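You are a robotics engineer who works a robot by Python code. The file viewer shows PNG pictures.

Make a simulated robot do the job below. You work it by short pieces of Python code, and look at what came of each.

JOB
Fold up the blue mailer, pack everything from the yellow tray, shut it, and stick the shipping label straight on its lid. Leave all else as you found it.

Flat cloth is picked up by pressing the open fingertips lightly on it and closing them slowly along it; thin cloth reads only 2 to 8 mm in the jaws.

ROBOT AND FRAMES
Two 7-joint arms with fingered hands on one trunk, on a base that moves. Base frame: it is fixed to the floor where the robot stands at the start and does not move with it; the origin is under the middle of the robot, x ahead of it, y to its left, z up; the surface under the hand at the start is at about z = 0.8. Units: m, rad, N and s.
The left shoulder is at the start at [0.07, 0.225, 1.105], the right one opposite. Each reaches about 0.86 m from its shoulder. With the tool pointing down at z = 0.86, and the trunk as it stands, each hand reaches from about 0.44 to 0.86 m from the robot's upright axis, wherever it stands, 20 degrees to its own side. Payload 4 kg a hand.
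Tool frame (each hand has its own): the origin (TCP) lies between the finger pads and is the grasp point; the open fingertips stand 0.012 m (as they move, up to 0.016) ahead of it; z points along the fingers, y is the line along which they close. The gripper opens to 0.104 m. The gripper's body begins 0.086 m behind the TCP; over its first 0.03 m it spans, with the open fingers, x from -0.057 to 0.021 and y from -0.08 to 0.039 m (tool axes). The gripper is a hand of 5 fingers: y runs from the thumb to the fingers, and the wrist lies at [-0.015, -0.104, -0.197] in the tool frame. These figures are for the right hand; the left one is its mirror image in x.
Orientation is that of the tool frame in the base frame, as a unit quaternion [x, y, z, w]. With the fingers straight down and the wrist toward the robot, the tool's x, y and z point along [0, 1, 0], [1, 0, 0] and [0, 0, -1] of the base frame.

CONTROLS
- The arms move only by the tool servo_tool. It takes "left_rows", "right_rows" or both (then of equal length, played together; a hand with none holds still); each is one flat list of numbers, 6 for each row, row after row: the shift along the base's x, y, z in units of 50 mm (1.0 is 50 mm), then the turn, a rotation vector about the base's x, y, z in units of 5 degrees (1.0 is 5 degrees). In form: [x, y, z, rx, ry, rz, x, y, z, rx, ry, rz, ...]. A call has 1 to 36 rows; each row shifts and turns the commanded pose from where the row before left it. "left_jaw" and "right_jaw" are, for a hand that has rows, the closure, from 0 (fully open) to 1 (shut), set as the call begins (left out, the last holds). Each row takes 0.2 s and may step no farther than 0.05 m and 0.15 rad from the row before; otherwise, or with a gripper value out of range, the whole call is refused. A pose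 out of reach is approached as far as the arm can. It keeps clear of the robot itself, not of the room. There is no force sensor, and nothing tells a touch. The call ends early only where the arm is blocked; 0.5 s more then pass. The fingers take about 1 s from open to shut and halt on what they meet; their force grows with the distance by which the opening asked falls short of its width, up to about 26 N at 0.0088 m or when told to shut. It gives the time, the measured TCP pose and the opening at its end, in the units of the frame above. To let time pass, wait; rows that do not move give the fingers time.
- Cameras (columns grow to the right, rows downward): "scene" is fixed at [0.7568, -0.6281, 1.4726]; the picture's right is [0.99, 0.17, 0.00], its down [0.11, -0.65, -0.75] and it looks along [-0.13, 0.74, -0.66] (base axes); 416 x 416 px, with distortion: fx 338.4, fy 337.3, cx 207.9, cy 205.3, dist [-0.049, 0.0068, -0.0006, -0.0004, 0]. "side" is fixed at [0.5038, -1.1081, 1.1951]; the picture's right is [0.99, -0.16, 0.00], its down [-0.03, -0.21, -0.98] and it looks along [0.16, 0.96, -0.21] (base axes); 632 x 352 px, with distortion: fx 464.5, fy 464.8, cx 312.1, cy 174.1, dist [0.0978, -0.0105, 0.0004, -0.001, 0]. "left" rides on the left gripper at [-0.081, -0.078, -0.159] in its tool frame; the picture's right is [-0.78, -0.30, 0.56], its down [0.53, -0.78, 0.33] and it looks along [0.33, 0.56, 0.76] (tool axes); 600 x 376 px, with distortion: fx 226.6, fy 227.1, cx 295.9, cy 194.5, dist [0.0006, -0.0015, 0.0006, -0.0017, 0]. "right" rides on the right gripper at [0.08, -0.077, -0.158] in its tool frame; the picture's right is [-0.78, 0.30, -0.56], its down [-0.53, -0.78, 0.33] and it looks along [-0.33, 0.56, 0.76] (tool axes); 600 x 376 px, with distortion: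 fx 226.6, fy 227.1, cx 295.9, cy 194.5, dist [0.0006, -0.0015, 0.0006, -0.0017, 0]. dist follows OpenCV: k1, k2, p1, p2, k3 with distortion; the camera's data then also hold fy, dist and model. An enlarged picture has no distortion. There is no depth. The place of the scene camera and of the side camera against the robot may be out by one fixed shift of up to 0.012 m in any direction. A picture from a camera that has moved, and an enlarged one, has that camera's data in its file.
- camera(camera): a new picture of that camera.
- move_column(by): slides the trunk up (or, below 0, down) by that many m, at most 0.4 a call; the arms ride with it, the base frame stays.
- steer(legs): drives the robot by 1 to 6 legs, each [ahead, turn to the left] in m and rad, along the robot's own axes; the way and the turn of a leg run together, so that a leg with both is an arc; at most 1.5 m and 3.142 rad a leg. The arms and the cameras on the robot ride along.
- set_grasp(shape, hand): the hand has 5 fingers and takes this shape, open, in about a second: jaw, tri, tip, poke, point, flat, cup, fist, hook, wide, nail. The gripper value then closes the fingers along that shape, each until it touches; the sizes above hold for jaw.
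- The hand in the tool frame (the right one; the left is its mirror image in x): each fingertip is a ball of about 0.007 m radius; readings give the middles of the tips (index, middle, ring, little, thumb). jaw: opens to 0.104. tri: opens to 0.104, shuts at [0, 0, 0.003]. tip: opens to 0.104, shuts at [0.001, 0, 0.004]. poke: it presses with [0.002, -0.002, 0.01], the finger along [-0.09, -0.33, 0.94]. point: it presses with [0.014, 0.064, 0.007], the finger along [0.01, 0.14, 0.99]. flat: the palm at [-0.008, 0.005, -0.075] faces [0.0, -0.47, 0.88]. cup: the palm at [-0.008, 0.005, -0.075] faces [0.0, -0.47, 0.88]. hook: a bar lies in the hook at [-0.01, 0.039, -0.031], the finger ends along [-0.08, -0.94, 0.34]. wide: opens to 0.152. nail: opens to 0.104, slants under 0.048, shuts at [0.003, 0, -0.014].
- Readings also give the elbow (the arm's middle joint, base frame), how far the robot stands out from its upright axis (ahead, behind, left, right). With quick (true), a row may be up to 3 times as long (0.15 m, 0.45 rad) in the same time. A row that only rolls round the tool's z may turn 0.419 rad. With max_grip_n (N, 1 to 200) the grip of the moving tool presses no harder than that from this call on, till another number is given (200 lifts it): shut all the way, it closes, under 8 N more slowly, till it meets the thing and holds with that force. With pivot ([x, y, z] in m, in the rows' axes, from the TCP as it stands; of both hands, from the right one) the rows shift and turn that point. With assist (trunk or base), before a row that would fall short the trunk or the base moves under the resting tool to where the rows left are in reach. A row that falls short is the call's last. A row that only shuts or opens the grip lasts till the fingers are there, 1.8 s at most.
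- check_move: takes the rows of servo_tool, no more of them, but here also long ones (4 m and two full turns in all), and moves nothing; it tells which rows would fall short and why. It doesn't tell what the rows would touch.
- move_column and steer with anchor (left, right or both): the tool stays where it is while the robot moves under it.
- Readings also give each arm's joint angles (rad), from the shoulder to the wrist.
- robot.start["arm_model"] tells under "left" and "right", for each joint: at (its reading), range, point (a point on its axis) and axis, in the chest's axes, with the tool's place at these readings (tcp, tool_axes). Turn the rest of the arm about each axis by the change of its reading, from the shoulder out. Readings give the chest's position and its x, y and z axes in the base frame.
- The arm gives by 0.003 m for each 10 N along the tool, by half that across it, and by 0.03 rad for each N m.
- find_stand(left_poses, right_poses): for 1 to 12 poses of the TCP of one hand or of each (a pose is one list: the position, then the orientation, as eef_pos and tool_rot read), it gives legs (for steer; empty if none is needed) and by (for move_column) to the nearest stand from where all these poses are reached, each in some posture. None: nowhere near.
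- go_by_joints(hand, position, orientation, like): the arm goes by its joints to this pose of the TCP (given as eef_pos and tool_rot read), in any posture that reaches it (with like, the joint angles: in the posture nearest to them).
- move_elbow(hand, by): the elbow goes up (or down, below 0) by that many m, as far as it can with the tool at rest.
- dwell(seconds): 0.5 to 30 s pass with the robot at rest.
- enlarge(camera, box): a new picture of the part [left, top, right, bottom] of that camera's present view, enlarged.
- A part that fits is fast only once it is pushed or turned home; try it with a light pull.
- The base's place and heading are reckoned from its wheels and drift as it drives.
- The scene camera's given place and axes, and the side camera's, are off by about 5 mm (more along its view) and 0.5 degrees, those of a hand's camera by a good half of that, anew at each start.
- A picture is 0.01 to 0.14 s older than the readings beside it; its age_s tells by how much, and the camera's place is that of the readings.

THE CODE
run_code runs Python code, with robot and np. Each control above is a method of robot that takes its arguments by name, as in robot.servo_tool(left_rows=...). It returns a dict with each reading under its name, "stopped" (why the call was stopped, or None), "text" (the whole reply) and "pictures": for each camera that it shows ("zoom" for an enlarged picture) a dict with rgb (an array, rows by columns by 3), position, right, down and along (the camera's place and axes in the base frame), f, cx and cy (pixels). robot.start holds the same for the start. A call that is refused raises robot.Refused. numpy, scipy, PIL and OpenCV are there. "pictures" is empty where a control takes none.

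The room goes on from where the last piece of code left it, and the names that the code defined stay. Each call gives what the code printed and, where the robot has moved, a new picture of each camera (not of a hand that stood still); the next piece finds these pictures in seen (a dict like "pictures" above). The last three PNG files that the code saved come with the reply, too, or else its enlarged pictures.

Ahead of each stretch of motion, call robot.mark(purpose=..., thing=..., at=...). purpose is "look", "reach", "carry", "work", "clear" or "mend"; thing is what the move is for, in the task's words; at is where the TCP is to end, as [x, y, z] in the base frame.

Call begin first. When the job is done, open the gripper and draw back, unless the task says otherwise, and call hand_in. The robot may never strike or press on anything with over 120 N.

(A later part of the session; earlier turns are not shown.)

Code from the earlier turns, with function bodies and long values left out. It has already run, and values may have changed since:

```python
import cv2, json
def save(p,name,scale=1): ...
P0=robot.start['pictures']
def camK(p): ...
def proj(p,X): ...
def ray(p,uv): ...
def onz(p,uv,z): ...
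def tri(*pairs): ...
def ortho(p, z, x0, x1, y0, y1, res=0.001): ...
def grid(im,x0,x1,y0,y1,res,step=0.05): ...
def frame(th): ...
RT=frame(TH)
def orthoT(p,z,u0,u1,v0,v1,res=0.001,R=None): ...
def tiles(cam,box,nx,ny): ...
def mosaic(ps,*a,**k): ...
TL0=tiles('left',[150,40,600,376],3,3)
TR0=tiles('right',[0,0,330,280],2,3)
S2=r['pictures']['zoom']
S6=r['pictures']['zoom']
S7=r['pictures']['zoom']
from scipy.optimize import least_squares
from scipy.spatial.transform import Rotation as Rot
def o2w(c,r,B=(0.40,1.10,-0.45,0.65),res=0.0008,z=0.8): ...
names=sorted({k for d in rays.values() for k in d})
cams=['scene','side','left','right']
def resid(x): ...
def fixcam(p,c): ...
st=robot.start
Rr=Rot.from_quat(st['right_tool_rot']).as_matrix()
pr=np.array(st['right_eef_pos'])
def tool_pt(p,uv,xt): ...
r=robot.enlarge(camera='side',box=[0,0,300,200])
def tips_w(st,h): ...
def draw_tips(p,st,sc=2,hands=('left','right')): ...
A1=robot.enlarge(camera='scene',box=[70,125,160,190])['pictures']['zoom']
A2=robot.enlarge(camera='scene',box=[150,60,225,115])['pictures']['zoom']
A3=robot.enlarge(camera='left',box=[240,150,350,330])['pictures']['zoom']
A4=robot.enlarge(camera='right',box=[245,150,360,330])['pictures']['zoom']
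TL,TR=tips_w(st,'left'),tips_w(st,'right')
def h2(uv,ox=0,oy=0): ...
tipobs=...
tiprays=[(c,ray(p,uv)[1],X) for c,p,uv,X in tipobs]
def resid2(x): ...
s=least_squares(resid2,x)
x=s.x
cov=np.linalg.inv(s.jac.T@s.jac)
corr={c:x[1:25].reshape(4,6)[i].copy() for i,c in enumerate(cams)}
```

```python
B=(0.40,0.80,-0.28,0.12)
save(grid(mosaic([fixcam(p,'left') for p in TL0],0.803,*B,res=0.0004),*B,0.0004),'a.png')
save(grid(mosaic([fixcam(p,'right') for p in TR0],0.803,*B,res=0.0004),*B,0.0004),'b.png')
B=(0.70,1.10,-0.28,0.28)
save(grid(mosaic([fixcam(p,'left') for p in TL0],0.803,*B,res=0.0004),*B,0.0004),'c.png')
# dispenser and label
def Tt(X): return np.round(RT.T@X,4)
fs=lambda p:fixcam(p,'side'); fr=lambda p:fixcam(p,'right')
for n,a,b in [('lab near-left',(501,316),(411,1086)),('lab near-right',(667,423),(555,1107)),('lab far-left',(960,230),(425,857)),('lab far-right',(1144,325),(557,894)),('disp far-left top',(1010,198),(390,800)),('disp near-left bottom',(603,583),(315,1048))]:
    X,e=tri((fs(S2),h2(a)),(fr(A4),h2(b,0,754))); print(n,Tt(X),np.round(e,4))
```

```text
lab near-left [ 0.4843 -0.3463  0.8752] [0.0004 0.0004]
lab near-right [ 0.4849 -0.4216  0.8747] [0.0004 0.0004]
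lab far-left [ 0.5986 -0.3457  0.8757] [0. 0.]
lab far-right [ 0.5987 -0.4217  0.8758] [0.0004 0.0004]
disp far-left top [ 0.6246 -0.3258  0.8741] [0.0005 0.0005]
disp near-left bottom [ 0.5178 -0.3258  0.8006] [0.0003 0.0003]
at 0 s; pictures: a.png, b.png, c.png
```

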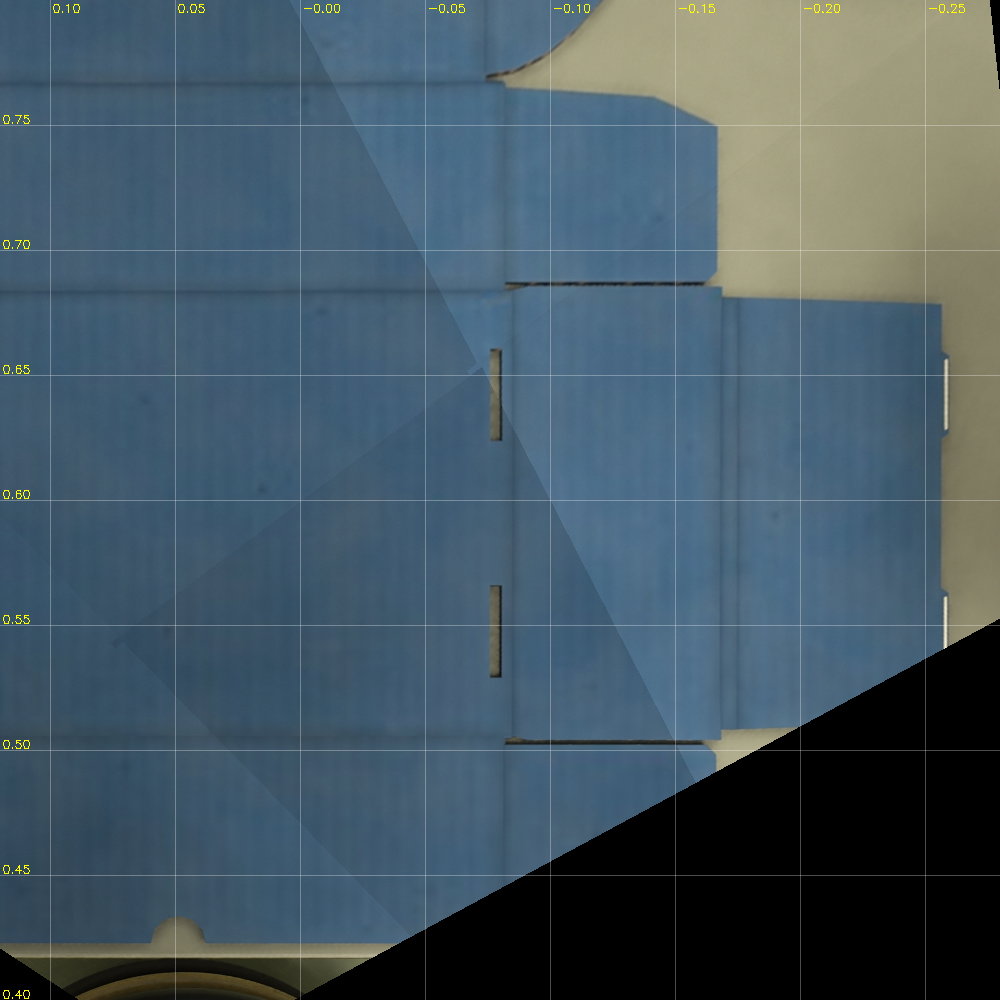

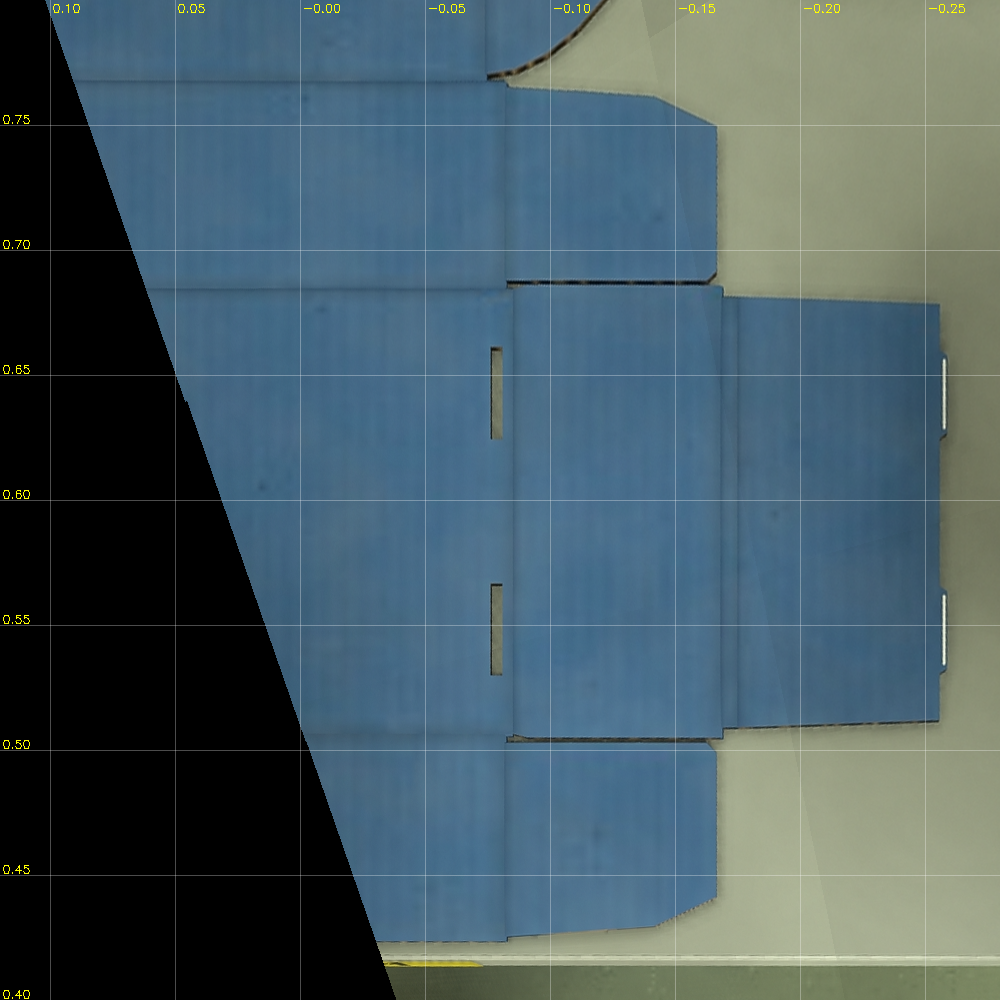

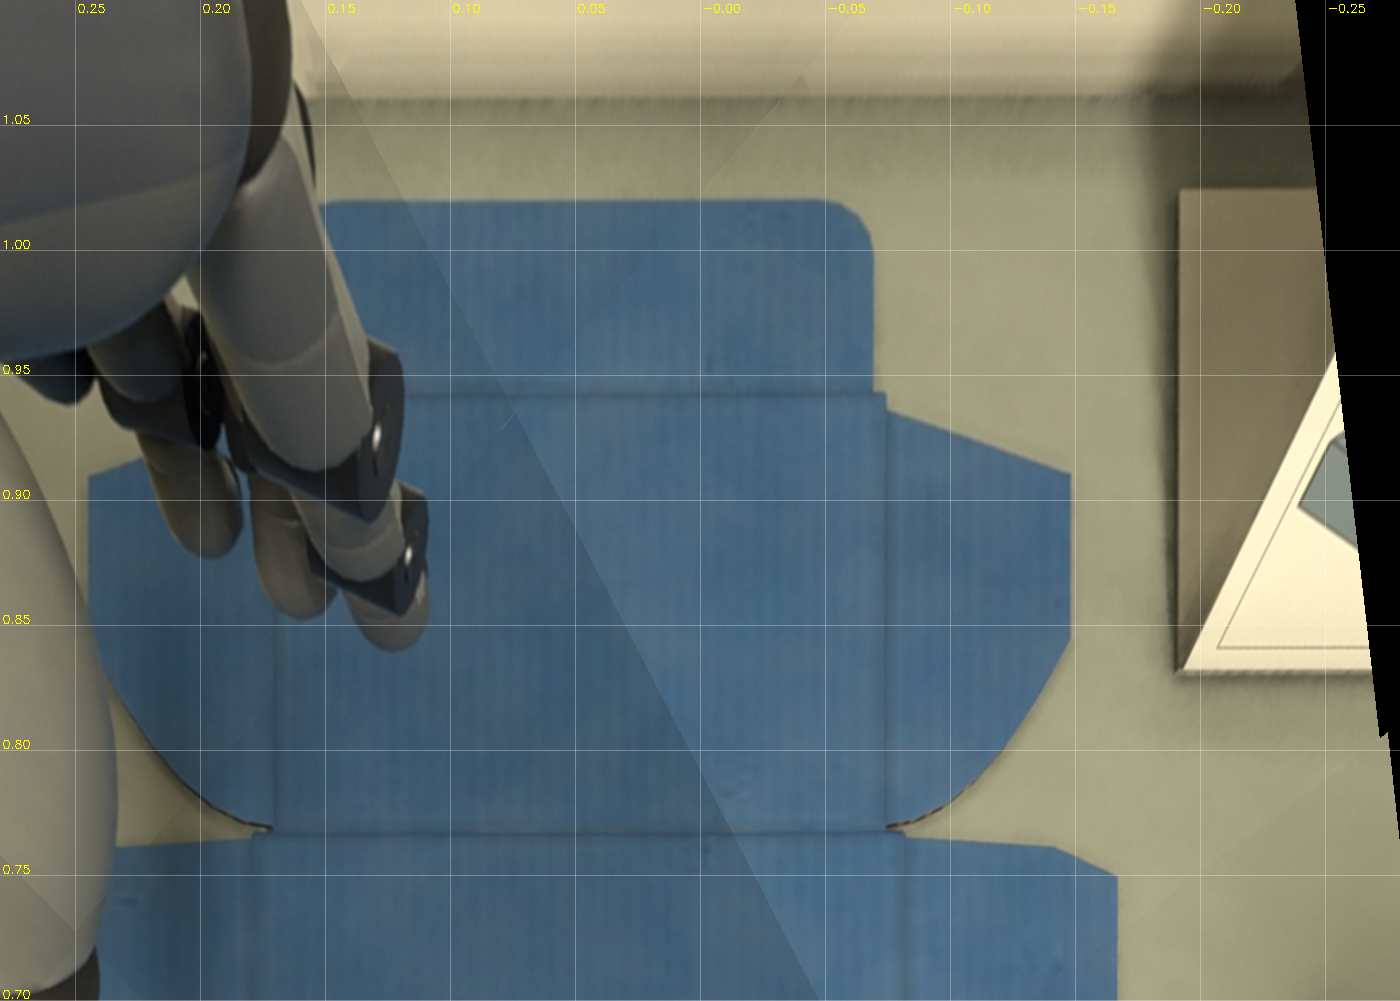

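```python
import time
D=np.radians
def Rx(a): return Rot.from_rotvec([a,0,0]).as_matrix()
def Ry(a): return Rot.from_rotvec([0,a,0]).as_matrix()
def Rz(a): return Rot.from_rotvec([0,0,a]).as_matrix()
def V(*a): return np.array(a,float)
HA,HB=0.0892,0.1335
# each panel: origin o, e1 along hinge, e2 outward, n = inner-face normal ; polygon in (e1,e2)
def child(par,o2,d2,ang):
    o,e1,e2,n=par; O=o+o2[0]*e1+o2[1]*e2; out=d2[0]*e1+d2[1]*e2; along=-d2[1]*e1+d2[0]*e2
    a=D(ang); return (O,along,np.cos(a)*out+np.sin(a)*n,np.cos(a)*n-np.sin(a)*out)
box=dict(u=0.5948,v=0.0482,yaw=0.,F=0,B=0,L=0,T=0,eFR=0,eFL=0,eBR=0,eBL=0,SR=0,SL=0,bR=0,bL=0,IR=0,IL=0,dR=0,dL=0)
def panels(b):
    R=Rz(D(b['yaw']))@Rx(D(b.get('roll',0)))@Ry(D(b.get('pitch',0))); fl=(V(b['u'],b['v'],b.get('z',0.8015)),R[:,0],R[:,1],R[:,2]); P={}
    def add(n,fr,poly): P[n]=(fr,np.array(poly,float)); return fr
    rect=lambda w,h:[(-w,0),(w,0),(w,h),(-w,h)]
    add('floor',fl,[(-HA,-HB),(HA,-HB),(HA,HB),(-HA,HB)])
    F=add('F',child(fl,(-HA,0),(-1,0),b['F']),rect(0.1303,0.0825))
    Bk=add('B',child(fl,(HA,0),(1,0),b['B']),rect(0.1303,0.0835))
    ear=np.array([(0.003,0),(0.003,0.081),(0.007,0.0845),(0.065,0.0845),(0.0765,0.06),(0.080,0)])
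    def ext(par,name,w,side,poly,ang):
        o,e1,e2,n=par; a=D(ang); out=side*e1
        add(name,(o+w*out,e2,np.cos(a)*out+np.sin(a)*n,np.cos(a)*n-np.sin(a)*out),poly)
    sF=np.sign(F[1]@R[:,1]); sB=np.sign(Bk[1]@R[:,1])
    ext(F,'eFL',0.1303,sF,ear,b['eFL']); ext(F,'eFR',0.1303,-sF,ear,b['eFR'])
    ext(Bk,'eBL',0.1303,sB,ear,b['eBL']); ext(Bk,'eBR',0.1303,-sB,ear,b['eBR'])
    L=add('L',child(Bk,(0,0.0835),(0,1),b['L']),rect(0.1227,0.175))
    add('T',child(L,(0,0.175),(0,1),b['T']),[(-.1175,0),(.1175,0),(.1175,.0575),(.1116,.0716),(.0975,.0775),(-.0975,.0775),(-.1116,.0716),(-.1175,.0575)])
    dust=[(0.002,0),(0.004,0.01),(0.015,0.026),(0.04,0.049),(0.077,0.0737),(0.143,0.0737),(0.169,0)]
    sL=np.sign(L[1]@R[:,1]); ext(L,'dL',0.1227,sL,dust,b['dL']); ext(L,'dR',0.1227,-sL,dust,b['dR'])
    for s,k in ((1,'L'),(-1,'R')):
        S=add('S'+k,child(fl,(0,s*HB),(0,s),b['S'+k]),rect(0.0905,0.0835))
        br=add('b'+k,child(S,(0,0.0835),(0,1),b['b'+k]),rect(0.0862,0.0066))
        add('I'+k,child(br,(0,0.0066),(0,1),b['I'+k]),[(-.0862,0),(.0862,0),(.0835,.0808),(-.0835,.0808)])
    return P
def ppt(b,name,s,t,n=0):
    (o,e1,e2,nn),_=panels(b)[name]; return o+s*e1+t*e2+n*nn
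def poly3(pan):
    (o,e1,e2,n),q=pan; return o+q[:,:1]*e1+q[:,1:]*e2
def overlay(p,b,sc=2,extra=None,only=None):
    im=cv2.resize(p['rgb'],None,fx=sc,fy=sc,interpolation=cv2.INTER_CUBIC)
    for n,pan in panels(b).items():
        if only and n not in only: continue
        X=poly3(pan)@RT.T
        for i in range(len(X)):
            S=X[i]+np.linspace(0,1,8)[:,None]*(X[(i+1)%len(X)]-X[i]); uv=proj(p,S)
            for a,c in zip(uv[:-1],uv[1:]):
                if np.isnan(a).any() or np.isnan(c).any() or max(abs(a).max(),abs(c).max())>3000: continue
                cv2.line(im,tuple(np.round((a*sc+(sc-1)/2)*8).astype(int).tolist()),tuple(np.round((c*sc+(sc-1)/2)*8).astype(int).tolist()),(255,60,60),1,cv2.LINE_AA,3)
    return im
# arm model
AM=robot.start['arm_model']
def fk(h,q,full=False):
    m=AM[h]; R=np.eye(3); t=np.zeros(3); pts=[];axs=[]
    for i in range(7):
        p=np.array(m['point'][i]); a=np.array(m['axis'][i]); a=a/np.linalg.norm(a)
        pts.append(R@p+t); axs.append(R@a)
        th=q[i]-m['at'][i]; K=np.array([[0,-a[2],a[1]],[a[2],0,-a[0]],[-a[1],a[0],0]]); Ri=np.eye(3)+np.sin(th)*K+(1-np.cos(th))*K@K
        t=R@(p-Ri@p)+t; R=R@Ri
    P=R@np.array(m['tcp'])+t; Q=R@np.array(m['tool_axes']).T
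    return (P,Q,np.array(pts),np.array(axs)) if full else (P,Q)
def ik(h,P,Q,q0,it=60):
    rg=np.array(AM[h]['range']); q=np.array(q0,float)
    for _ in range(it):
        p,R,pts,axs=fk(h,q,True); e=np.r_[P-p,0.3*Rot.from_matrix(Q@R.T).as_rotvec()]
        J=np.vstack([np.cross(axs,p-pts).T,0.3*axs.T]); Ji=J.T@np.linalg.inv(J@J.T+1e-4*np.eye(6))
        mid=rg.mean(1); hw=(rg[:,1]-rg[:,0])/2; g=-0.1*((q-mid)/hw)**5
        dq=Ji@e+(np.eye(7)-Ji@J)@g; dq*=min(1,0.3/max(1e-9,abs(dq).max())); q=np.clip(q+dq,rg[:,0],rg[:,1])
    p,R,pts,axs=fk(h,q,True); return q,np.linalg.norm(P-p),np.linalg.norm(Rot.from_matrix(Q@R.T).as_rotvec()),pts
RD=np.array([[0,1,0],[1,0,0],[0,0,-1.]])
def ori(yaw=0,tilt=0,roll=0):
    # fingers down; yaw: heading of thumb->finger line (left positive); tilt>0: fingers swing forward (wrist lower); roll about that heading
    return Rz(D(yaw))@Rx(D(roll))@Ry(-D(tilt))@RD
tests=[('left',(0.56,0.11,0.812),ori(-90)),('left',(0.56,0.10,0.812),ori(-45)),('left',(0.55,0.08,0.812),ori(0)),('right',(0.42,-0.02,0.80),ori(0,30)),('right',(0.52,-0.02,0.87),ori(0,-10)),
('right',(0.70,-0.13,0.815),ori(90,20)),('right',(0.57,-0.22,0.815),ori(90,15)),('right',(0.57,-0.05,0.90),ori(90,0)),('right',(0.68,-0.05,0.90),ori(90,0)),('left',(0.57,0.36,0.815),ori(-90,20)),('right',(0.42,-0.38,0.875),ori(0,80))]
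for cz in (1.105,1.2,1.3,1.4):
    print('chest',cz)
    for h,P,Q in tests:
        q,e1,e2,pts=ik(h,V(*P)-V(0,0,cz),Q,AM[h]['at'],120)
        print('  ',h,P,np.round(q,2),'err %.3f %.2f'%(e1,e2),'elbow',np.round(pts[3]+V(0,0,cz),2))
```

```text
chest 1.105
   left (0.56, 0.11, 0.812) [ 1.04  0.58 -1.01  1.41  1.6  -1.33 -0.93] err 0.000 0.00 elbow [0.32 0.39 0.97]
   left (0.56, 0.1, 0.812) [ 0.86  0.62 -0.9   1.76  0.98 -1.21  0.09] err 0.000 0.00 elbow [0.29 0.4  0.93]
   left (0.55, 0.08, 0.812) [ 1.    0.52 -1.18  1.88  0.52 -1.53  1.16] err 0.000 0.00 elbow [0.32 0.37 0.95]
   right (0.42, -0.02, 0.8) [ 1.78 -0.17 -2.48  2.25 -2.65  1.8  -0.38] err 0.000 0.00 elbow [ 0.39 -0.16  1.16]
   right (0.52, -0.02, 0.87) [ 1.71  0.39 -1.8   1.81 -1.97  1.31 -1.63] err 0.000 0.00 elbow [ 0.38 -0.33  1.14]
   right (0.7, -0.13, 0.815) [ 1.25  0.19 -0.65  0.33 -1.44  1.48 -3.  ] err 0.088 1.75 elbow [ 0.38 -0.28  1.02]
   right (0.57, -0.22, 0.815) [ 0.94  0.5  -0.49  0.95 -1.54  1.63 -3.  ] err 0.059 1.54 elbow [ 0.32 -0.37  0.95]
   right (0.57, -0.05, 0.9) [ 1.24  0.39 -0.99  1.3  -1.55  1.43 -3.  ] err 0.036 0.92 elbow [ 0.37 -0.34  1.01]
   right (0.68, -0.05, 0.9) [ 1.45  0.05 -0.99  0.4  -1.52  1.46 -3.  ] err 0.048 1.42 elbow [ 0.4  -0.23  1.08]
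   left (0.57, 0.36, 0.815) [ 1.    0.76 -0.7   0.72  1.95 -1.73 -1.71] err 0.000 0.00 elbow [0.29 0.44 0.98]
   right (0.42, -0.38, 0.875) [ 1.53 -0.4  -2.57  2.51 -1.94  2.01  1.36] err 0.289 1.37 elbow [ 0.37 -0.09  1.08]
chest 1.2
   left (0.56, 0.11, 0.812) [ 0.86  0.49 -0.92  1.26  1.47 -1.27 -1.09] err 0.000 0.00 elbow [0.3  0.37 1.01]
   left (0.56, 0.1, 0.812) [ 0.63  0.51 -0.79  1.62  0.84 -1.1  -0.08] err 0.000 0.00 elbow [0.25 0.37 0.97]
   left (0.55, 0.08, 0.812) [ 0.6   0.38 -0.91  1.75  0.2  -1.42  0.92] err 0.000 0.00 elbow [0.26 0.33 0.95]
   right (0.42, -0.02, 0.8) [ 1.46 -0.14 -2.57  2.02 -2.86  1.82 -0.44] err 0.008 0.02 elbow [ 0.39 -0.17  1.15]
   right (0.52, -0.02, 0.87) [ 1.5   0.36 -1.85  1.75 -2.18  1.24 -1.58] err 0.000 0.00 elbow [ 0.38 -0.32  1.17]
   right (0.7, -0.13, 0.815) [ 1.26  0.07 -0.68  0.1  -1.43  1.43 -3.  ] err 0.147 1.92 elbow [ 0.39 -0.24  1.11]
   right (0.57, -0.22, 0.815) [ 1.09  0.31 -0.62  0.24 -1.52  1.53 -3.  ] err 0.076 2.04 elbow [ 0.36 -0.32  1.07]
   right (0.57, -0.05, 0.9) [ 1.13  0.39 -1.09  1.22 -1.56  1.27 -3.  ] err 0.041 1.05 elbow [ 0.36 -0.33  1.08]
   right (0.68, -0.05, 0.9) [ 1.34  0.01 -1.01  0.28 -1.51  1.34 -3.  ] err 0.055 1.58 elbow [ 0.39 -0.21  1.14]
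   left (0.57, 0.36, 0.815) [ 1.04  0.53 -0.44  0.21  1.55 -1.77 -2.07] err 0.000 0.00 elbow [0.33 0.39 1.07]
   right (0.42, -0.38, 0.875) [ 1.36 -0.4  -2.57  2.39 -2.01  2.01  1.24] err 0.323 1.43 elbow [ 0.36 -0.09  1.12]
chest 1.3
   left (0.56, 0.11, 0.812) [ 0.74  0.35 -0.84  0.98  1.38 -1.19 -1.34] err 0.000 0.00 elbow [0.29 0.32 1.08]
   left (0.56, 0.1, 0.812) [ 0.5   0.41 -0.75  1.39  0.78 -0.91 -0.27] err 0.000 0.00 elbow [0.23 0.34 1.04]
   left (0.55, 0.08, 0.812) [ 0.43  0.29 -0.84  1.52  0.03 -1.16  0.87] err 0.000 0.00 elbow [0.22 0.31 1.02]
   right (0.42, -0.02, 0.8) [ 1.21 -0.16 -2.57  1.7  -2.86  1.72 -0.42] err 0.026 0.16 elbow [ 0.37 -0.16  1.17]
   right (0.52, -0.02, 0.87) [ 1.3   0.31 -1.9   1.58 -2.37  1.13 -1.56] err 0.000 0.00 elbow [ 0.38 -0.31  1.21]
   right (0.7, -0.13, 0.815) [ 1.04  0.12 -0.68  0.14 -1.36  1.34 -3.  ] err 0.139 2.10 elbow [ 0.36 -0.25  1.15]
   right (0.57, -0.22, 0.815) [ 1.02  0.25 -0.64  0.06 -1.47  1.41 -3.  ] err 0.080 2.24 elbow [ 0.35 -0.3   1.14]
   right (0.57, -0.05, 0.9) [ 1.02  0.3  -1.14  0.99 -1.56  1.15 -3.  ] err 0.049 1.26 elbow [ 0.35 -0.31  1.14]
   right (0.68, -0.05, 0.9) [ 1.22 -0.04 -1.01  0.14 -1.48  1.23 -3.  ] err 0.069 1.75 elbow [ 0.38 -0.19  1.2 ]
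   left (0.57, 0.36, 0.815) [ 0.98  0.46 -0.32  0.04  1.4  -1.68 -2.27] err 0.042 0.03 elbow [0.33 0.37 1.15]
   right (0.42, -0.38, 0.875) [ 0.98  0.25 -2.57  1.52 -2.86  2.01  0.35] err 0.146 1.05 elbow [ 0.33 -0.3   1.11]
chest 1.4
   left (0.56, 0.11, 0.812) [ 0.8   0.07 -0.66  0.31  1.34 -1.08 -1.82] err 0.000 0.00 elbow [0.32 0.24 1.18]
   left (0.56, 0.1, 0.812) [ 0.5   0.29 -0.8   1.    0.89 -0.65 -0.51] err 0.000 0.00 elbow [0.23 0.31 1.13]
   left (0.55, 0.08, 0.812) [ 0.41  0.2  -0.87  1.16 -0.08 -0.86  0.94] err 0.000 0.00 elbow [0.21 0.27 1.11]
   right (0.42, -0.02, 0.8) [ 0.93 -0.18 -2.57  1.28 -2.86  1.55 -0.42] err 0.023 0.32 elbow [ 0.32 -0.16  1.19]
   right (0.52, -0.02, 0.87) [ 1.11  0.22 -1.95  1.31 -2.5   0.96 -1.55] err 0.000 0.00 elbow [ 0.36 -0.28  1.25]
   right (0.7, -0.13, 0.815) [ 0.85  0.16 -0.77  0.33 -1.34  1.21 -2.94] err 0.186 2.15 elbow [ 0.32 -0.27  1.19]
   right (0.57, -0.22, 0.815) [ 0.94  0.19 -0.67  0.1  -1.41  1.35 -3.  ] err 0.161 2.24 elbow [ 0.34 -0.27  1.22]
   right (0.57, -0.05, 0.9) [ 1.02 -0.02 -0.99  0.21 -1.52  1.1  -3.  ] err 0.067 1.82 elbow [ 0.36 -0.2   1.24]
   right (0.68, -0.05, 0.9) [ 1.13 -0.14 -1.03  0.09 -1.45  1.15 -3.  ] err 0.146 1.80 elbow [ 0.37 -0.16  1.27]
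   left (0.57, 0.36, 0.815) [ 0.84  0.43 -0.31  0.08  1.44 -1.56 -2.34] err 0.089 0.05 elbow [0.31 0.36 1.21]
   right (0.42, -0.38, 0.875) [ 0.39  0.26 -2.57  0.5  -2.86  2.01  0.26] err 0.121 0.83 elbow [ 0.18 -0.3   1.1 ]
at 0 s; pictures: none, as the robot has not moved
```

```python
seed=[0.7,0.5,-0.8,1.7,0.6,-1.3,0.5]
tests=[('right',(0.40,-0.04,0.80),ori(0,35)),('right',(0.40,-0.04,0.80),ori(25,35)),('right',(0.40,-0.04,0.80),ori(40,35)),('right',(0.52,-0.04,0.87),ori(20,0)),('right',(0.42,-0.12,1.0),ori(25,20)),('right',(0.45,-0.15,1.05),ori(20,20)),
('right',(0.47,-0.22,0.815),ori(90,15)),('right',(0.47,-0.05,0.90),ori(90,0)),('right',(0.58,-0.05,0.90),ori(90,0)),('right',(0.43,-0.0,0.812),ori(0,0)),('left',(0.69,0.24,0.815),ori(-56,20)),('left',(0.47,0.37,0.815),ori(-90,20)),('left',(0.60,0.10,0.812),ori(-80,0))]
for cz in (1.18,1.25):
    print('chest',cz)
    for h,P,Q in tests:
        q,e1,e2,pts=ik(h,V(*P)-V(0,0,cz),Q,seed,150)
        print('  ',h,P,np.round(q,2),'err %.3f %.2f'%(e1,e2),'elbow',np.round(pts[3]+V(0,0,cz),2),'wrist',np.round(pts[5]+V(0,0,cz),2))
def W(P): return RT@np.asarray(P,float)
def quat(Q): return Rot.from_matrix(RT@Q).as_quat().tolist()
r=robot.find_stand(left_poses=[list(W((0.60,0.10,0.812)))+quat(ori(-80))],right_poses=[list(W((0.40,-0.04,0.80)))+quat(ori(25,35)),list(W((0.52,-0.04,0.87)))+quat(ori(20,0))]); print(r['text'])
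r=robot.check_move(right_rows=[0,0,-1,0,0,0]); print(r)
```

```text
chest 1.18
   right (0.4, -0.04, 0.8) [-0.14  0.33 -0.96  2.11 -1.05 -1.12  1.19] err 0.000 0.00 elbow [ 0.04 -0.32  0.86] wrist [ 0.2  -0.06  0.9 ]
   right (0.4, -0.04, 0.8) [-0.1   0.59 -0.87  2.18 -0.66 -0.68  1.02] err 0.000 0.00 elbow [ 0.05 -0.4   0.9 ] wrist [ 0.23 -0.14  0.9 ]
   right (0.4, -0.04, 0.8) [-0.06  0.69 -0.79  2.15 -0.2  -0.4   0.65] err 0.000 0.00 elbow [ 0.07 -0.42  0.92] wrist [ 0.26 -0.18  0.9 ]
   right (0.52, -0.04, 0.87) [ 0.98  0.54 -1.24  1.93  0.59 -1.35  0.93] err 0.000 0.00 elbow [ 0.32 -0.38  1.02] wrist [ 0.43 -0.09  1.07]
   right (0.42, -0.12, 1.0) [ 0.79  1.   -0.89  2.51  0.54 -1.31  0.96] err 0.038 0.09 elbow [ 0.21 -0.49  1.05] wrist [ 0.3  -0.21  1.14]
   right (0.45, -0.15, 1.05) [ 1.07  1.08 -0.94  2.51  0.75 -1.31  1.02] err 0.008 0.02 elbow [ 0.22 -0.51  1.11] wrist [ 0.31 -0.22  1.2 ]
   right (0.47, -0.22, 0.815) [ 0.49  0.86 -0.59  1.55  1.83 -1.29 -1.34] err 0.000 0.00 elbow [ 0.19 -0.47  0.99] wrist [ 0.48 -0.37  0.98]
   right (0.47, -0.05, 0.9) [ 1.05  0.64 -1.14  1.8   1.52 -1.19 -0.57] err 0.000 0.00 elbow [ 0.31 -0.41  1.05] wrist [ 0.48 -0.15  1.1 ]
   right (0.58, -0.05, 0.9) [ 1.15  0.43 -1.11  1.29  1.61 -1.28 -0.88] err 0.000 0.00 elbow [ 0.35 -0.35  1.06] wrist [ 0.59 -0.15  1.1 ]
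   right (0.43, -0.0, 0.812) [ 0.47  0.24 -1.06  2.03 -0.04 -1.74  1.07] err 0.000 0.00 elbow [ 0.23 -0.29  0.89] wrist [ 0.33 -0.02  1.01]
   left (0.69, 0.24, 0.815) [ 0.82  0.46 -0.42  0.82  1.54 -1.1  -1.26] err 0.000 0.00 elbow [0.3  0.36 0.99] wrist [0.61 0.39 0.96]
   left (0.47, 0.37, 0.815) [ 0.5   0.94 -0.47  1.13  2.01 -1.59 -1.73] err 0.000 0.00 elbow [0.18 0.49 1.01] wrist [0.49 0.54 0.96]
   left (0.6, 0.1, 0.812) [ 0.96  0.46 -0.99  1.18  1.47 -1.18 -0.94] err 0.000 0.00 elbow [0.32 0.36 1.01] wrist [0.6  0.21 1.01]
chest 1.25
   right (0.4, -0.04, 0.8) [-0.14  0.33 -0.98  1.88 -1.16 -1.03  1.43] err 0.000 0.00 elbow [ 0.04 -0.32  0.93] wrist [ 0.2  -0.06  0.9 ]
   right (0.4, -0.04, 0.8) [-0.21  0.48 -0.77  1.95 -0.88 -0.45  1.14] err 0.000 0.00 elbow [ 0.02 -0.36  0.95] wrist [ 0.23 -0.14  0.9 ]
   right (0.4, -0.04, 0.8) [-0.14  0.58 -0.74  1.93 -0.28 -0.2   0.62] err 0.000 0.00 elbow [ 0.04 -0.4   0.97] wrist [ 0.26 -0.18  0.9 ]
   right (0.52, -0.04, 0.87) [ 0.72  0.47 -1.1   1.83  0.4  -1.27  0.79] err 0.000 0.00 elbow [ 0.28 -0.36  1.03] wrist [ 0.43 -0.09  1.07]
   right (0.42, -0.12, 1.0) [ 0.39  0.92 -0.77  2.51  0.28 -1.18  0.82] err 0.009 0.02 elbow [ 0.16 -0.48  1.06] wrist [ 0.28 -0.2   1.15]
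   right (0.45, -0.15, 1.05) [ 0.63  1.01 -0.78  2.51  0.48 -1.25  0.92] err 0.002 0.00 elbow [ 0.19 -0.5   1.11] wrist [ 0.3  -0.22  1.2 ]
   right (0.47, -0.22, 0.815) [ 0.42  0.75 -0.59  1.39  1.77 -1.27 -1.5 ] err 0.000 0.00 elbow [ 0.19 -0.44  1.03] wrist [ 0.48 -0.37  0.98]
   right (0.47, -0.05, 0.9) [ 0.89  0.61 -1.12  1.72  1.42 -1.14 -0.68] err 0.000 0.00 elbow [ 0.29 -0.4   1.08] wrist [ 0.48 -0.15  1.1 ]
   right (0.58, -0.05, 0.9) [ 1.02  0.39 -1.07  1.2   1.53 -1.22 -0.99] err 0.000 0.00 elbow [ 0.34 -0.33  1.1 ] wrist [ 0.59 -0.15  1.1 ]
   right (0.43, -0.0, 0.812) [ 0.28  0.21 -0.98  1.88 -0.19 -1.51  1.  ] err 0.000 0.00 elbow [ 0.17 -0.28  0.94] wrist [ 0.33 -0.02  1.01]
   left (0.69, 0.24, 0.815) [ 0.86  0.33 -0.31  0.47  1.51 -1.08 -1.56] err 0.000 0.00 elbow [0.32 0.33 1.06] wrist [0.61 0.39 0.96]
   left (0.47, 0.37, 0.815) [ 0.51  0.82 -0.48  0.91  1.92 -1.59 -1.9 ] err 0.000 0.00 elbow [0.2  0.46 1.06] wrist [0.49 0.54 0.96]
   left (0.6, 0.1, 0.812) [ 0.86  0.37 -0.95  1.01  1.43 -1.11 -1.1 ] err 0.000 0.00 elbow [0.32 0.33 1.06] wrist [0.6  0.21 1.01]
legs: []
by: 0.0
{'stopped': None, 'text': 'every row is in reach\nright fingertips at the last pose, as now bent (base frame): [[0.553, -0.113, 1.037], [0.554, -0.13, 1.036], [0.554, -0.147, 1.04], [0.552, -0.162, 1.059], [0.436, -0.119, 1.038]]', 'every row is in reach': '', 'right fingertips at the last pose, as now bent (base frame)': [[0.553, -0.113, 1.037], [0.554, -0.13, 1.036], [0.554, -0.147, 1.04], [0.552, -0.162, 1.059], [0.436, -0.119, 1.038]], 'pictures': {}}
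at 0 s; pictures: scene, side
```

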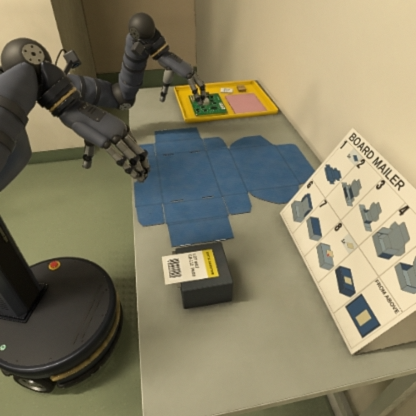

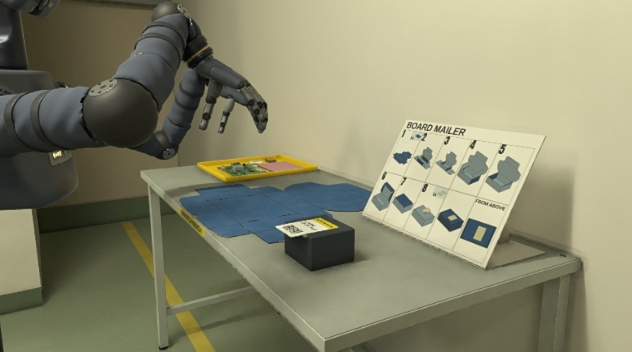

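```python
def brief(r,hands=('left','right')):
    print('t',r['time_s'],'stopped',r['stopped'],'base',r.get('robot x, y, heading'),'chest',r.get('chest position'))
    for h in hands:
        if h+'_eef_pos' not in r: continue
        print(h,'T',Tt(np.array(r[h+'_eef_pos'])),'gap',r[h+'_finger_gap'],r[h+'_shape'],'q',r[h+'_joint angles'],'elbow',np.round(RT.T@np.array(r[h+'_elbow']),2))
robot.mark(purpose='reach',thing='blue mailer',at=list(W((0.514,0.33,1.025))))
r=robot.steer(legs=[[0,0.3665]]); brief(r)
r=robot.move_column(by=0.10,anchor='both'); brief(r); print(r['text'])
st=r
```

```text
t 1.7 stopped None base [-0.0022, 0.002, 0.372] chest [0.0003, -0.0, 1.1052]
left T [0.5133 0.3293 1.0253] gap 0.1037 jaw q [0.885, 0.759, -0.141, 2.004, 0.876, -2.007, 0.436] elbow [0.27 0.45 0.97]
right T [ 0.4944 -0.1185  1.0894] gap 0.1035 jaw q [1.658, 0.621, -1.051, 2.0, -1.923, 1.895, -1.939] elbow [ 0.35 -0.4   1.14]
t 3.8 stopped None base [-0.0022, 0.002, 0.37] chest [0.001, -0.0, 1.2038]
left T [0.514  0.3288 1.0256] gap 0.1037 jaw q [0.545, 0.773, -0.091, 2.073, 0.771, -1.773, 0.414] elbow [0.21 0.45 1.01]
right T [ 0.4946 -0.1174  1.0889] gap 0.1035 jaw q [1.463, 0.693, -1.161, 2.138, -2.108, 1.763, -1.868] elbow [ 0.34 -0.42  1.19]
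time_s: 3.8
left_eef_pos: [0.362, 0.4912, 1.0256]
left_tool_rot: [0.566, 0.824, 0.0, -0.001]
left_finger_gap: 0.1037
left_shape: jaw
left_fingertips: [[-0.0063, 0.0581, 0.0028], [0.0112, 0.0586, 0.004], [0.0272, 0.0611, 0.0001], [0.0426, 0.0572, -0.0193], [0.0004, -0.0592, 0.0024]]
left_joint angles: [0.545, 0.773, -0.091, 2.073, 0.771, -1.773, 0.414]
left_elbow: [0.0338, 0.4977, 1.0137]
right_eef_pos: [0.5038, 0.0676, 1.0889]
right_tool_rot: [0.566, 0.824, 0.0, 0.0]
right_finger_gap: 0.1035
right_shape: jaw
right_fingertips: [[0.0062, 0.0579, 0.0035], [-0.0106, 0.0587, 0.0035], [-0.0279, 0.0599, 0.0001], [-0.0428, 0.0567, -0.019], [0.0004, -0.0586, 0.0013]]
right_joint angles: [1.463, 0.693, -1.161, 2.138, -2.108, 1.763, -1.868]
right_elbow: [0.4667, -0.271, 1.1851]
trunk travel left (down, up): [-0.7, 0.24]
robot x, y, heading: [-0.0022, 0.002, 0.37]
stands out: [0.591, 0.27, 0.533, 0.495]
chest position: [0.001, -0.0, 1.2038]
chest axes: [[0.9328, 0.3604, -0.0002], [-0.3604, 0.9328, 0.0], [0.0001, 0.0001, 1.0]]
at 4 s; pictures: scene, right, left, side
```

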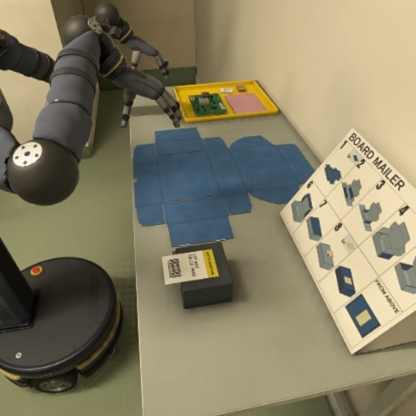

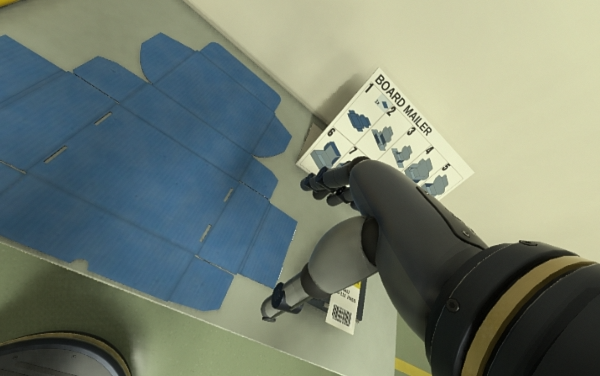

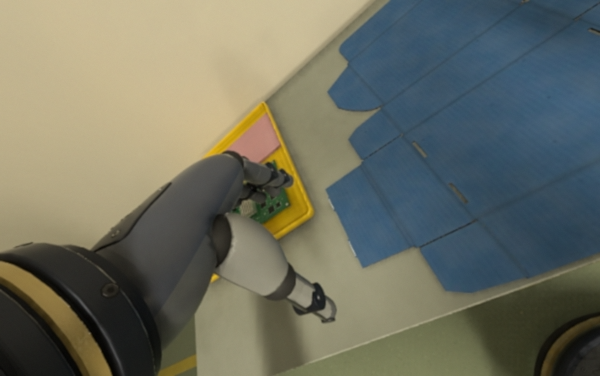

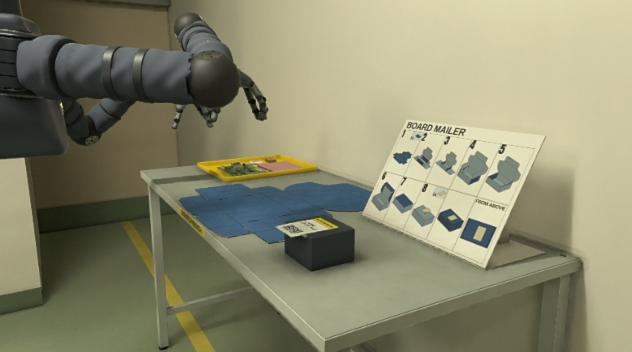

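```python
def camR(p): return np.array([p['right'],p['down'],p['along']]).T
hc={}
for h in ('left','right'):
    R0=Rot.from_quat(robot.start[h+'_tool_rot']).as_matrix(); hc[h]=(R0.T@corr[h][:3],R0.T@corr[h][3:])
def fixc(p,c,state=None):
    if c in ('scene','side'): return fixcam(p,c)
    state=state or st
    R0=Rot.from_quat(state[c+'_tool_rot']).as_matrix(); q=dict(p); R=Rot.from_rotvec(R0@hc[c][1]).as_matrix()
    q['position']=p['position']+R0@hc[c][0]
    for k in ('right','down','along'): q[k]=R@p[k]
    return q
def shot(c,box=None):
    if box is None: return fixc(robot.camera(camera=c)['pictures'][c],c)
    return fixc(robot.enlarge(camera=c,box=[int(a) for a in box])['pictures']['zoom'],c)
def around(c,PT,rad):
    p=shot(c); X=W(PT); uv=proj(p,X); d=(X-p['position'])@p['along']; r=rad*p['f']/d; H,Wd=p['rgb'].shape[:2]
    rx=r*max(1,Wd/H); return shot(c,[max(0,uv[0]-rx),max(0,uv[1]-r),min(Wd,uv[0]+rx),min(H,uv[1]+r)])
pl=shot('left',[300,0,600,300]); pr_=shot('right',[0,20,310,320])
save(overlay(pl,box),'a.png'); save(overlay(pr_,box),'b.png')
TrS=[fixc(p,'scene') for p in tiles('scene',[170,75,282,127],2,1)]
TrD=[fixc(p,'side') for p in tiles('side',[195,150,320,186],2,1)]
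B=(0.6,1.1,0.38,0.95)
save(grid(mosaic(TrS,0.815,*B,res=0.0006),*B,0.0006),'c.png')
```

```text
at 4 s; pictures: a.png, b.png, c.png
```

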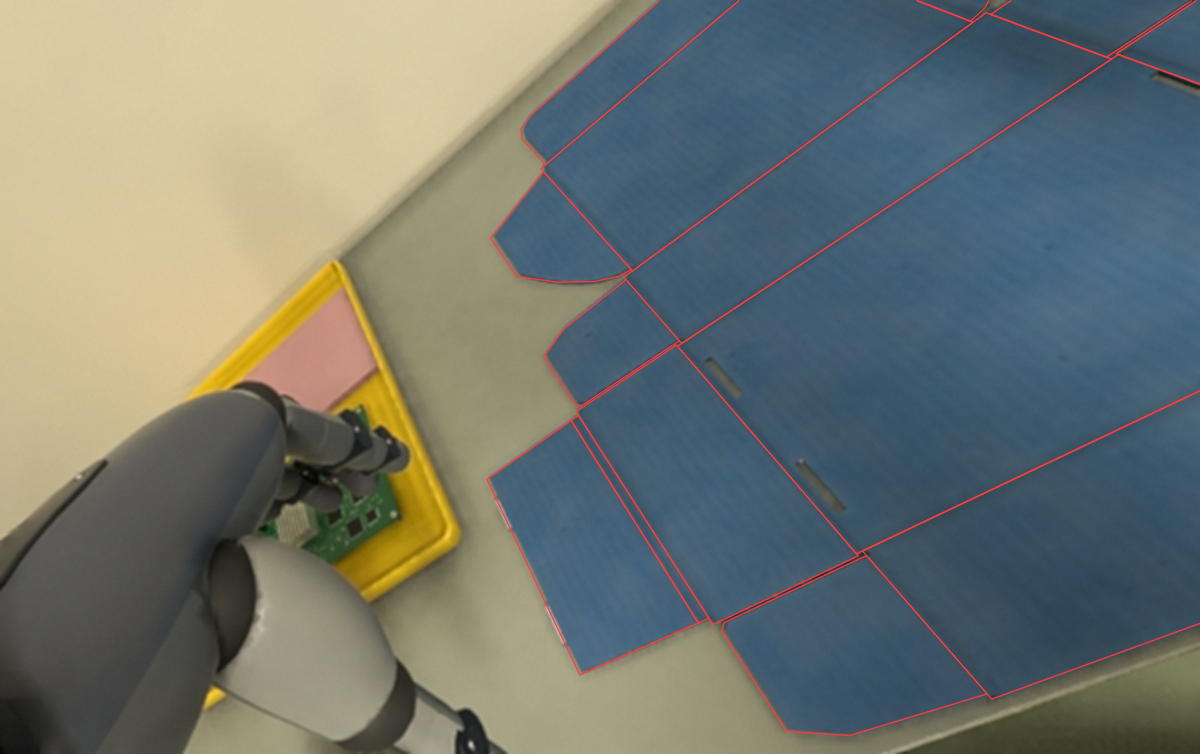

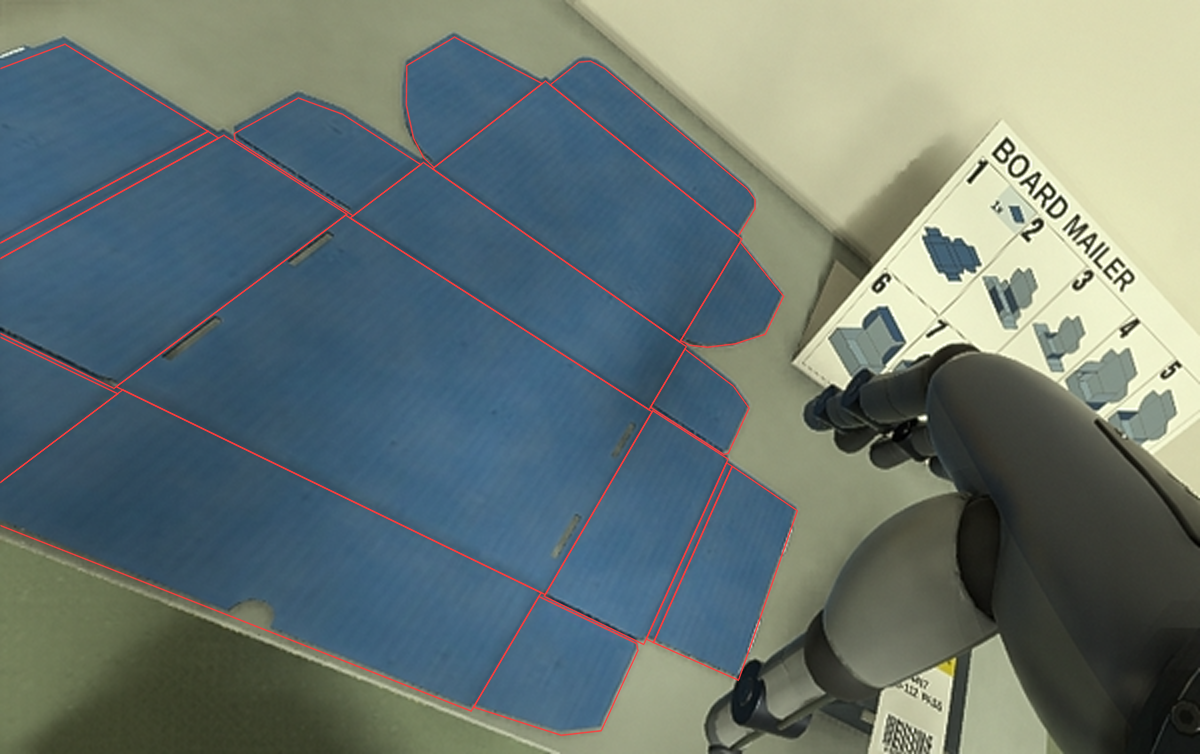

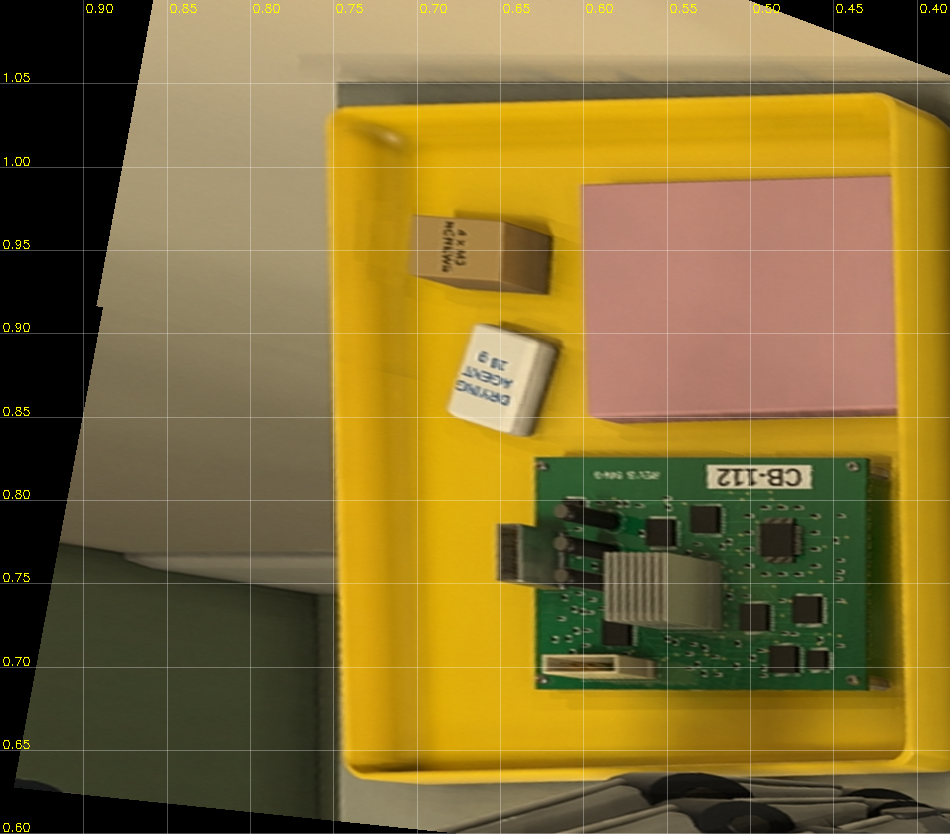

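```python
from scipy.interpolate import PchipInterpolator, CubicSpline
from scipy.spatial.transform import Slerp
def meas(h,r=None):
    r=r or st; return RT.T@np.array(r[h+'_eef_pos']),RT.T@Rot.from_quat(r[h+'_tool_rot']).as_matrix()
CMD={h:meas(h) for h in ('left','right')}
def ang(A,B): return np.linalg.norm(Rot.from_matrix(A@B.T).as_rotvec())
def spl(h,keys,step=0.04,astep=0.13,n=None,start=None,ease=0.5):
    ks=[start or CMD[h]]+[(np.asarray(p,float),q) for p,q in keys]
    d=[max(np.linalg.norm(b[0]-a[0])/step,ang(a[1],b[1])/astep,1e-3) for a,b in zip(ks[:-1],ks[1:])]
    s=np.r_[0,np.cumsum(d)]; Pp=PchipInterpolator(s,np.array([k[0] for k in ks])); S=Slerp(s,Rot.from_matrix(np.array([k[1] for k in ks])))
    m=n or max(1,int(np.ceil(s[-1]*(1+0.25*ease))))
    while True:
        t=np.arange(1,m+1)/m; t=(1-ease*0.5)*t+ease*0.5*(3*t*t-2*t**3); t=np.clip(t*s[-1],0,s[-1])
        out=[(Pp(a),S(a).as_matrix()) for a in t]; al=[ks[0]]+out
        if all(np.linalg.norm(b[0]-a[0])<0.0495 and ang(a[1],b[1])<0.148 for a,b in zip(al[:-1],al[1:])): return out
        m+=1
def torows(h,poses):
    rows=[]; P,Q=CMD[h]
    for p,q in poses:
        rows+=list(RT@(p-P)/0.05)+list(np.degrees(RT@Rot.from_matrix(q@Q.T).as_rotvec())/5); P,Q=p,q
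    return [float(a) for a in rows]
def pad(ps,n): return list(ps)+[ps[-1]]*(n-len(ps))
def check(left=None,right=None):
    n=max(len(p) for p in (left,right) if p); kw={}
    for h,ps in (('left',left),('right',right)):
        if ps:
            ps=pad(ps,n)
            if n>36: ps=[ps[i] for i in np.round(np.linspace(0,n-1,36)).astype(int)]
            kw[h+'_rows']=torows(h,ps)
    t=robot.check_move(**kw)['text']; t='\n'.join(l for l in t.split('\n') if 'fingertips' not in l); print('check(%d rows):'%n,t); return t.startswith('every row is in reach')
def report(hands=('left','right')):
    print('t',st['time_s'],'stopped',st['stopped'],'chest z',st['chest position'][2])
    for h in hands:
        P,Q=meas(h); print(' ',h,'T',np.round(P,4),'err mm',np.round((P-CMD[h][0])*1000,1),'rot deg',np.round(np.degrees(Rot.from_matrix(Q@CMD[h][1].T).as_rotvec()),1),'gap',st[h+'_finger_gap'],'q',st[h+'_joint angles'],'elb',np.round(RT.T@np.array(st[h+'_elbow']),2))
        print('    tips tool',st[h+'_fingertips'])
def tipsT(h): return tips_w(st,h)@RT
def play(left=None,right=None,lj=None,rj=None,**kw):
    global st
    n=max(len(p) for p in (left,right) if p); D_={'left':left and pad(left,n),'right':right and pad(right,n)}
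    for i in range(0,n,36):
        a=dict(kw)
        for h,j in (('left',lj),('right',rj)):
            if D_[h]:
                a[h+'_rows']=torows(h,D_[h][i:i+36])
                if j is not None and i==0: a[h+'_jaw']=j
        r=robot.servo_tool(**a); st={**st,**r}
        for h in D_:
            if D_[h]: CMD[h]=D_[h][i:i+36][-1]
        if r['stopped']:
            print('STOPPED',r['stopped']); print(r['text'][:600])
            for h in D_:
                if D_[h]: CMD[h]=meas(h)
            return False
    return True
def mark(purpose,thing,PT): robot.mark(purpose=purpose,thing=thing,at=[float(a) for a in W(PT)])
def shape(h,s):
    global st
    r=robot.set_grasp(shape=s,hand=h); st={**st,**r}
Pg,Qg=V(0.43,-0.07,0.92),ori(20,35)
q,e1,e2,pts=ik('right',Pg-V(0,0,1.204),Qg,seed,150); print(q,e1,e2,pts[3])
mark('reach','front wall of the blue mailer',Pg)
try:
    r=robot.go_by_joints(hand='right',position=[float(a) for a in W(Pg)],orientation=quat(Qg),like=[float(a) for a in q]); st={**st,**r}; CMD['right']=(Pg,Qg); report()
except robot.Refused as e: print('refused',e)
```

```text
[ 0.06877664  0.64378915 -0.81321405  2.41454051 -0.3702785  -0.98230493
  0.87012385] 2.3320625475808368e-05 1.992921376251115e-05 [ 0.10226221 -0.41154824 -0.27098759]
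t 7.8 stopped None chest z 1.2044
  left T [0.514  0.3288 1.0261] err mm [0.  0.  0.5] rot deg [-0.  -0.2 -0. ] gap 0.1037 q [0.545, 0.773, -0.091, 2.073, 0.77, -1.772, 0.414] elb [0.21 0.45 1.01]
    tips tool [[-0.0063, 0.0581, 0.0028], [0.0112, 0.0586, 0.004], [0.0272, 0.0611, 0.0001], [0.0426, 0.0572, -0.0193], [0.0004, -0.0592, 0.0024]]
  right T [ 0.43   -0.0698  0.9198] err mm [ 0.   0.2 -0.2] rot deg [ 0.1 -0.  -0.3] gap 0.1038 q [0.173, 0.716, -0.934, 2.414, -0.415, -1.028, 1.007] elb [ 0.13 -0.43  0.95]
    tips tool [[0.0062, 0.0579, 0.0035], [-0.0106, 0.0587, 0.0035], [-0.0279, 0.0599, 0.0001], [-0.0428, 0.0567, -0.019], [0.0004, -0.0586, 0.0013]]
at 8 s; pictures: scene, right, side
```

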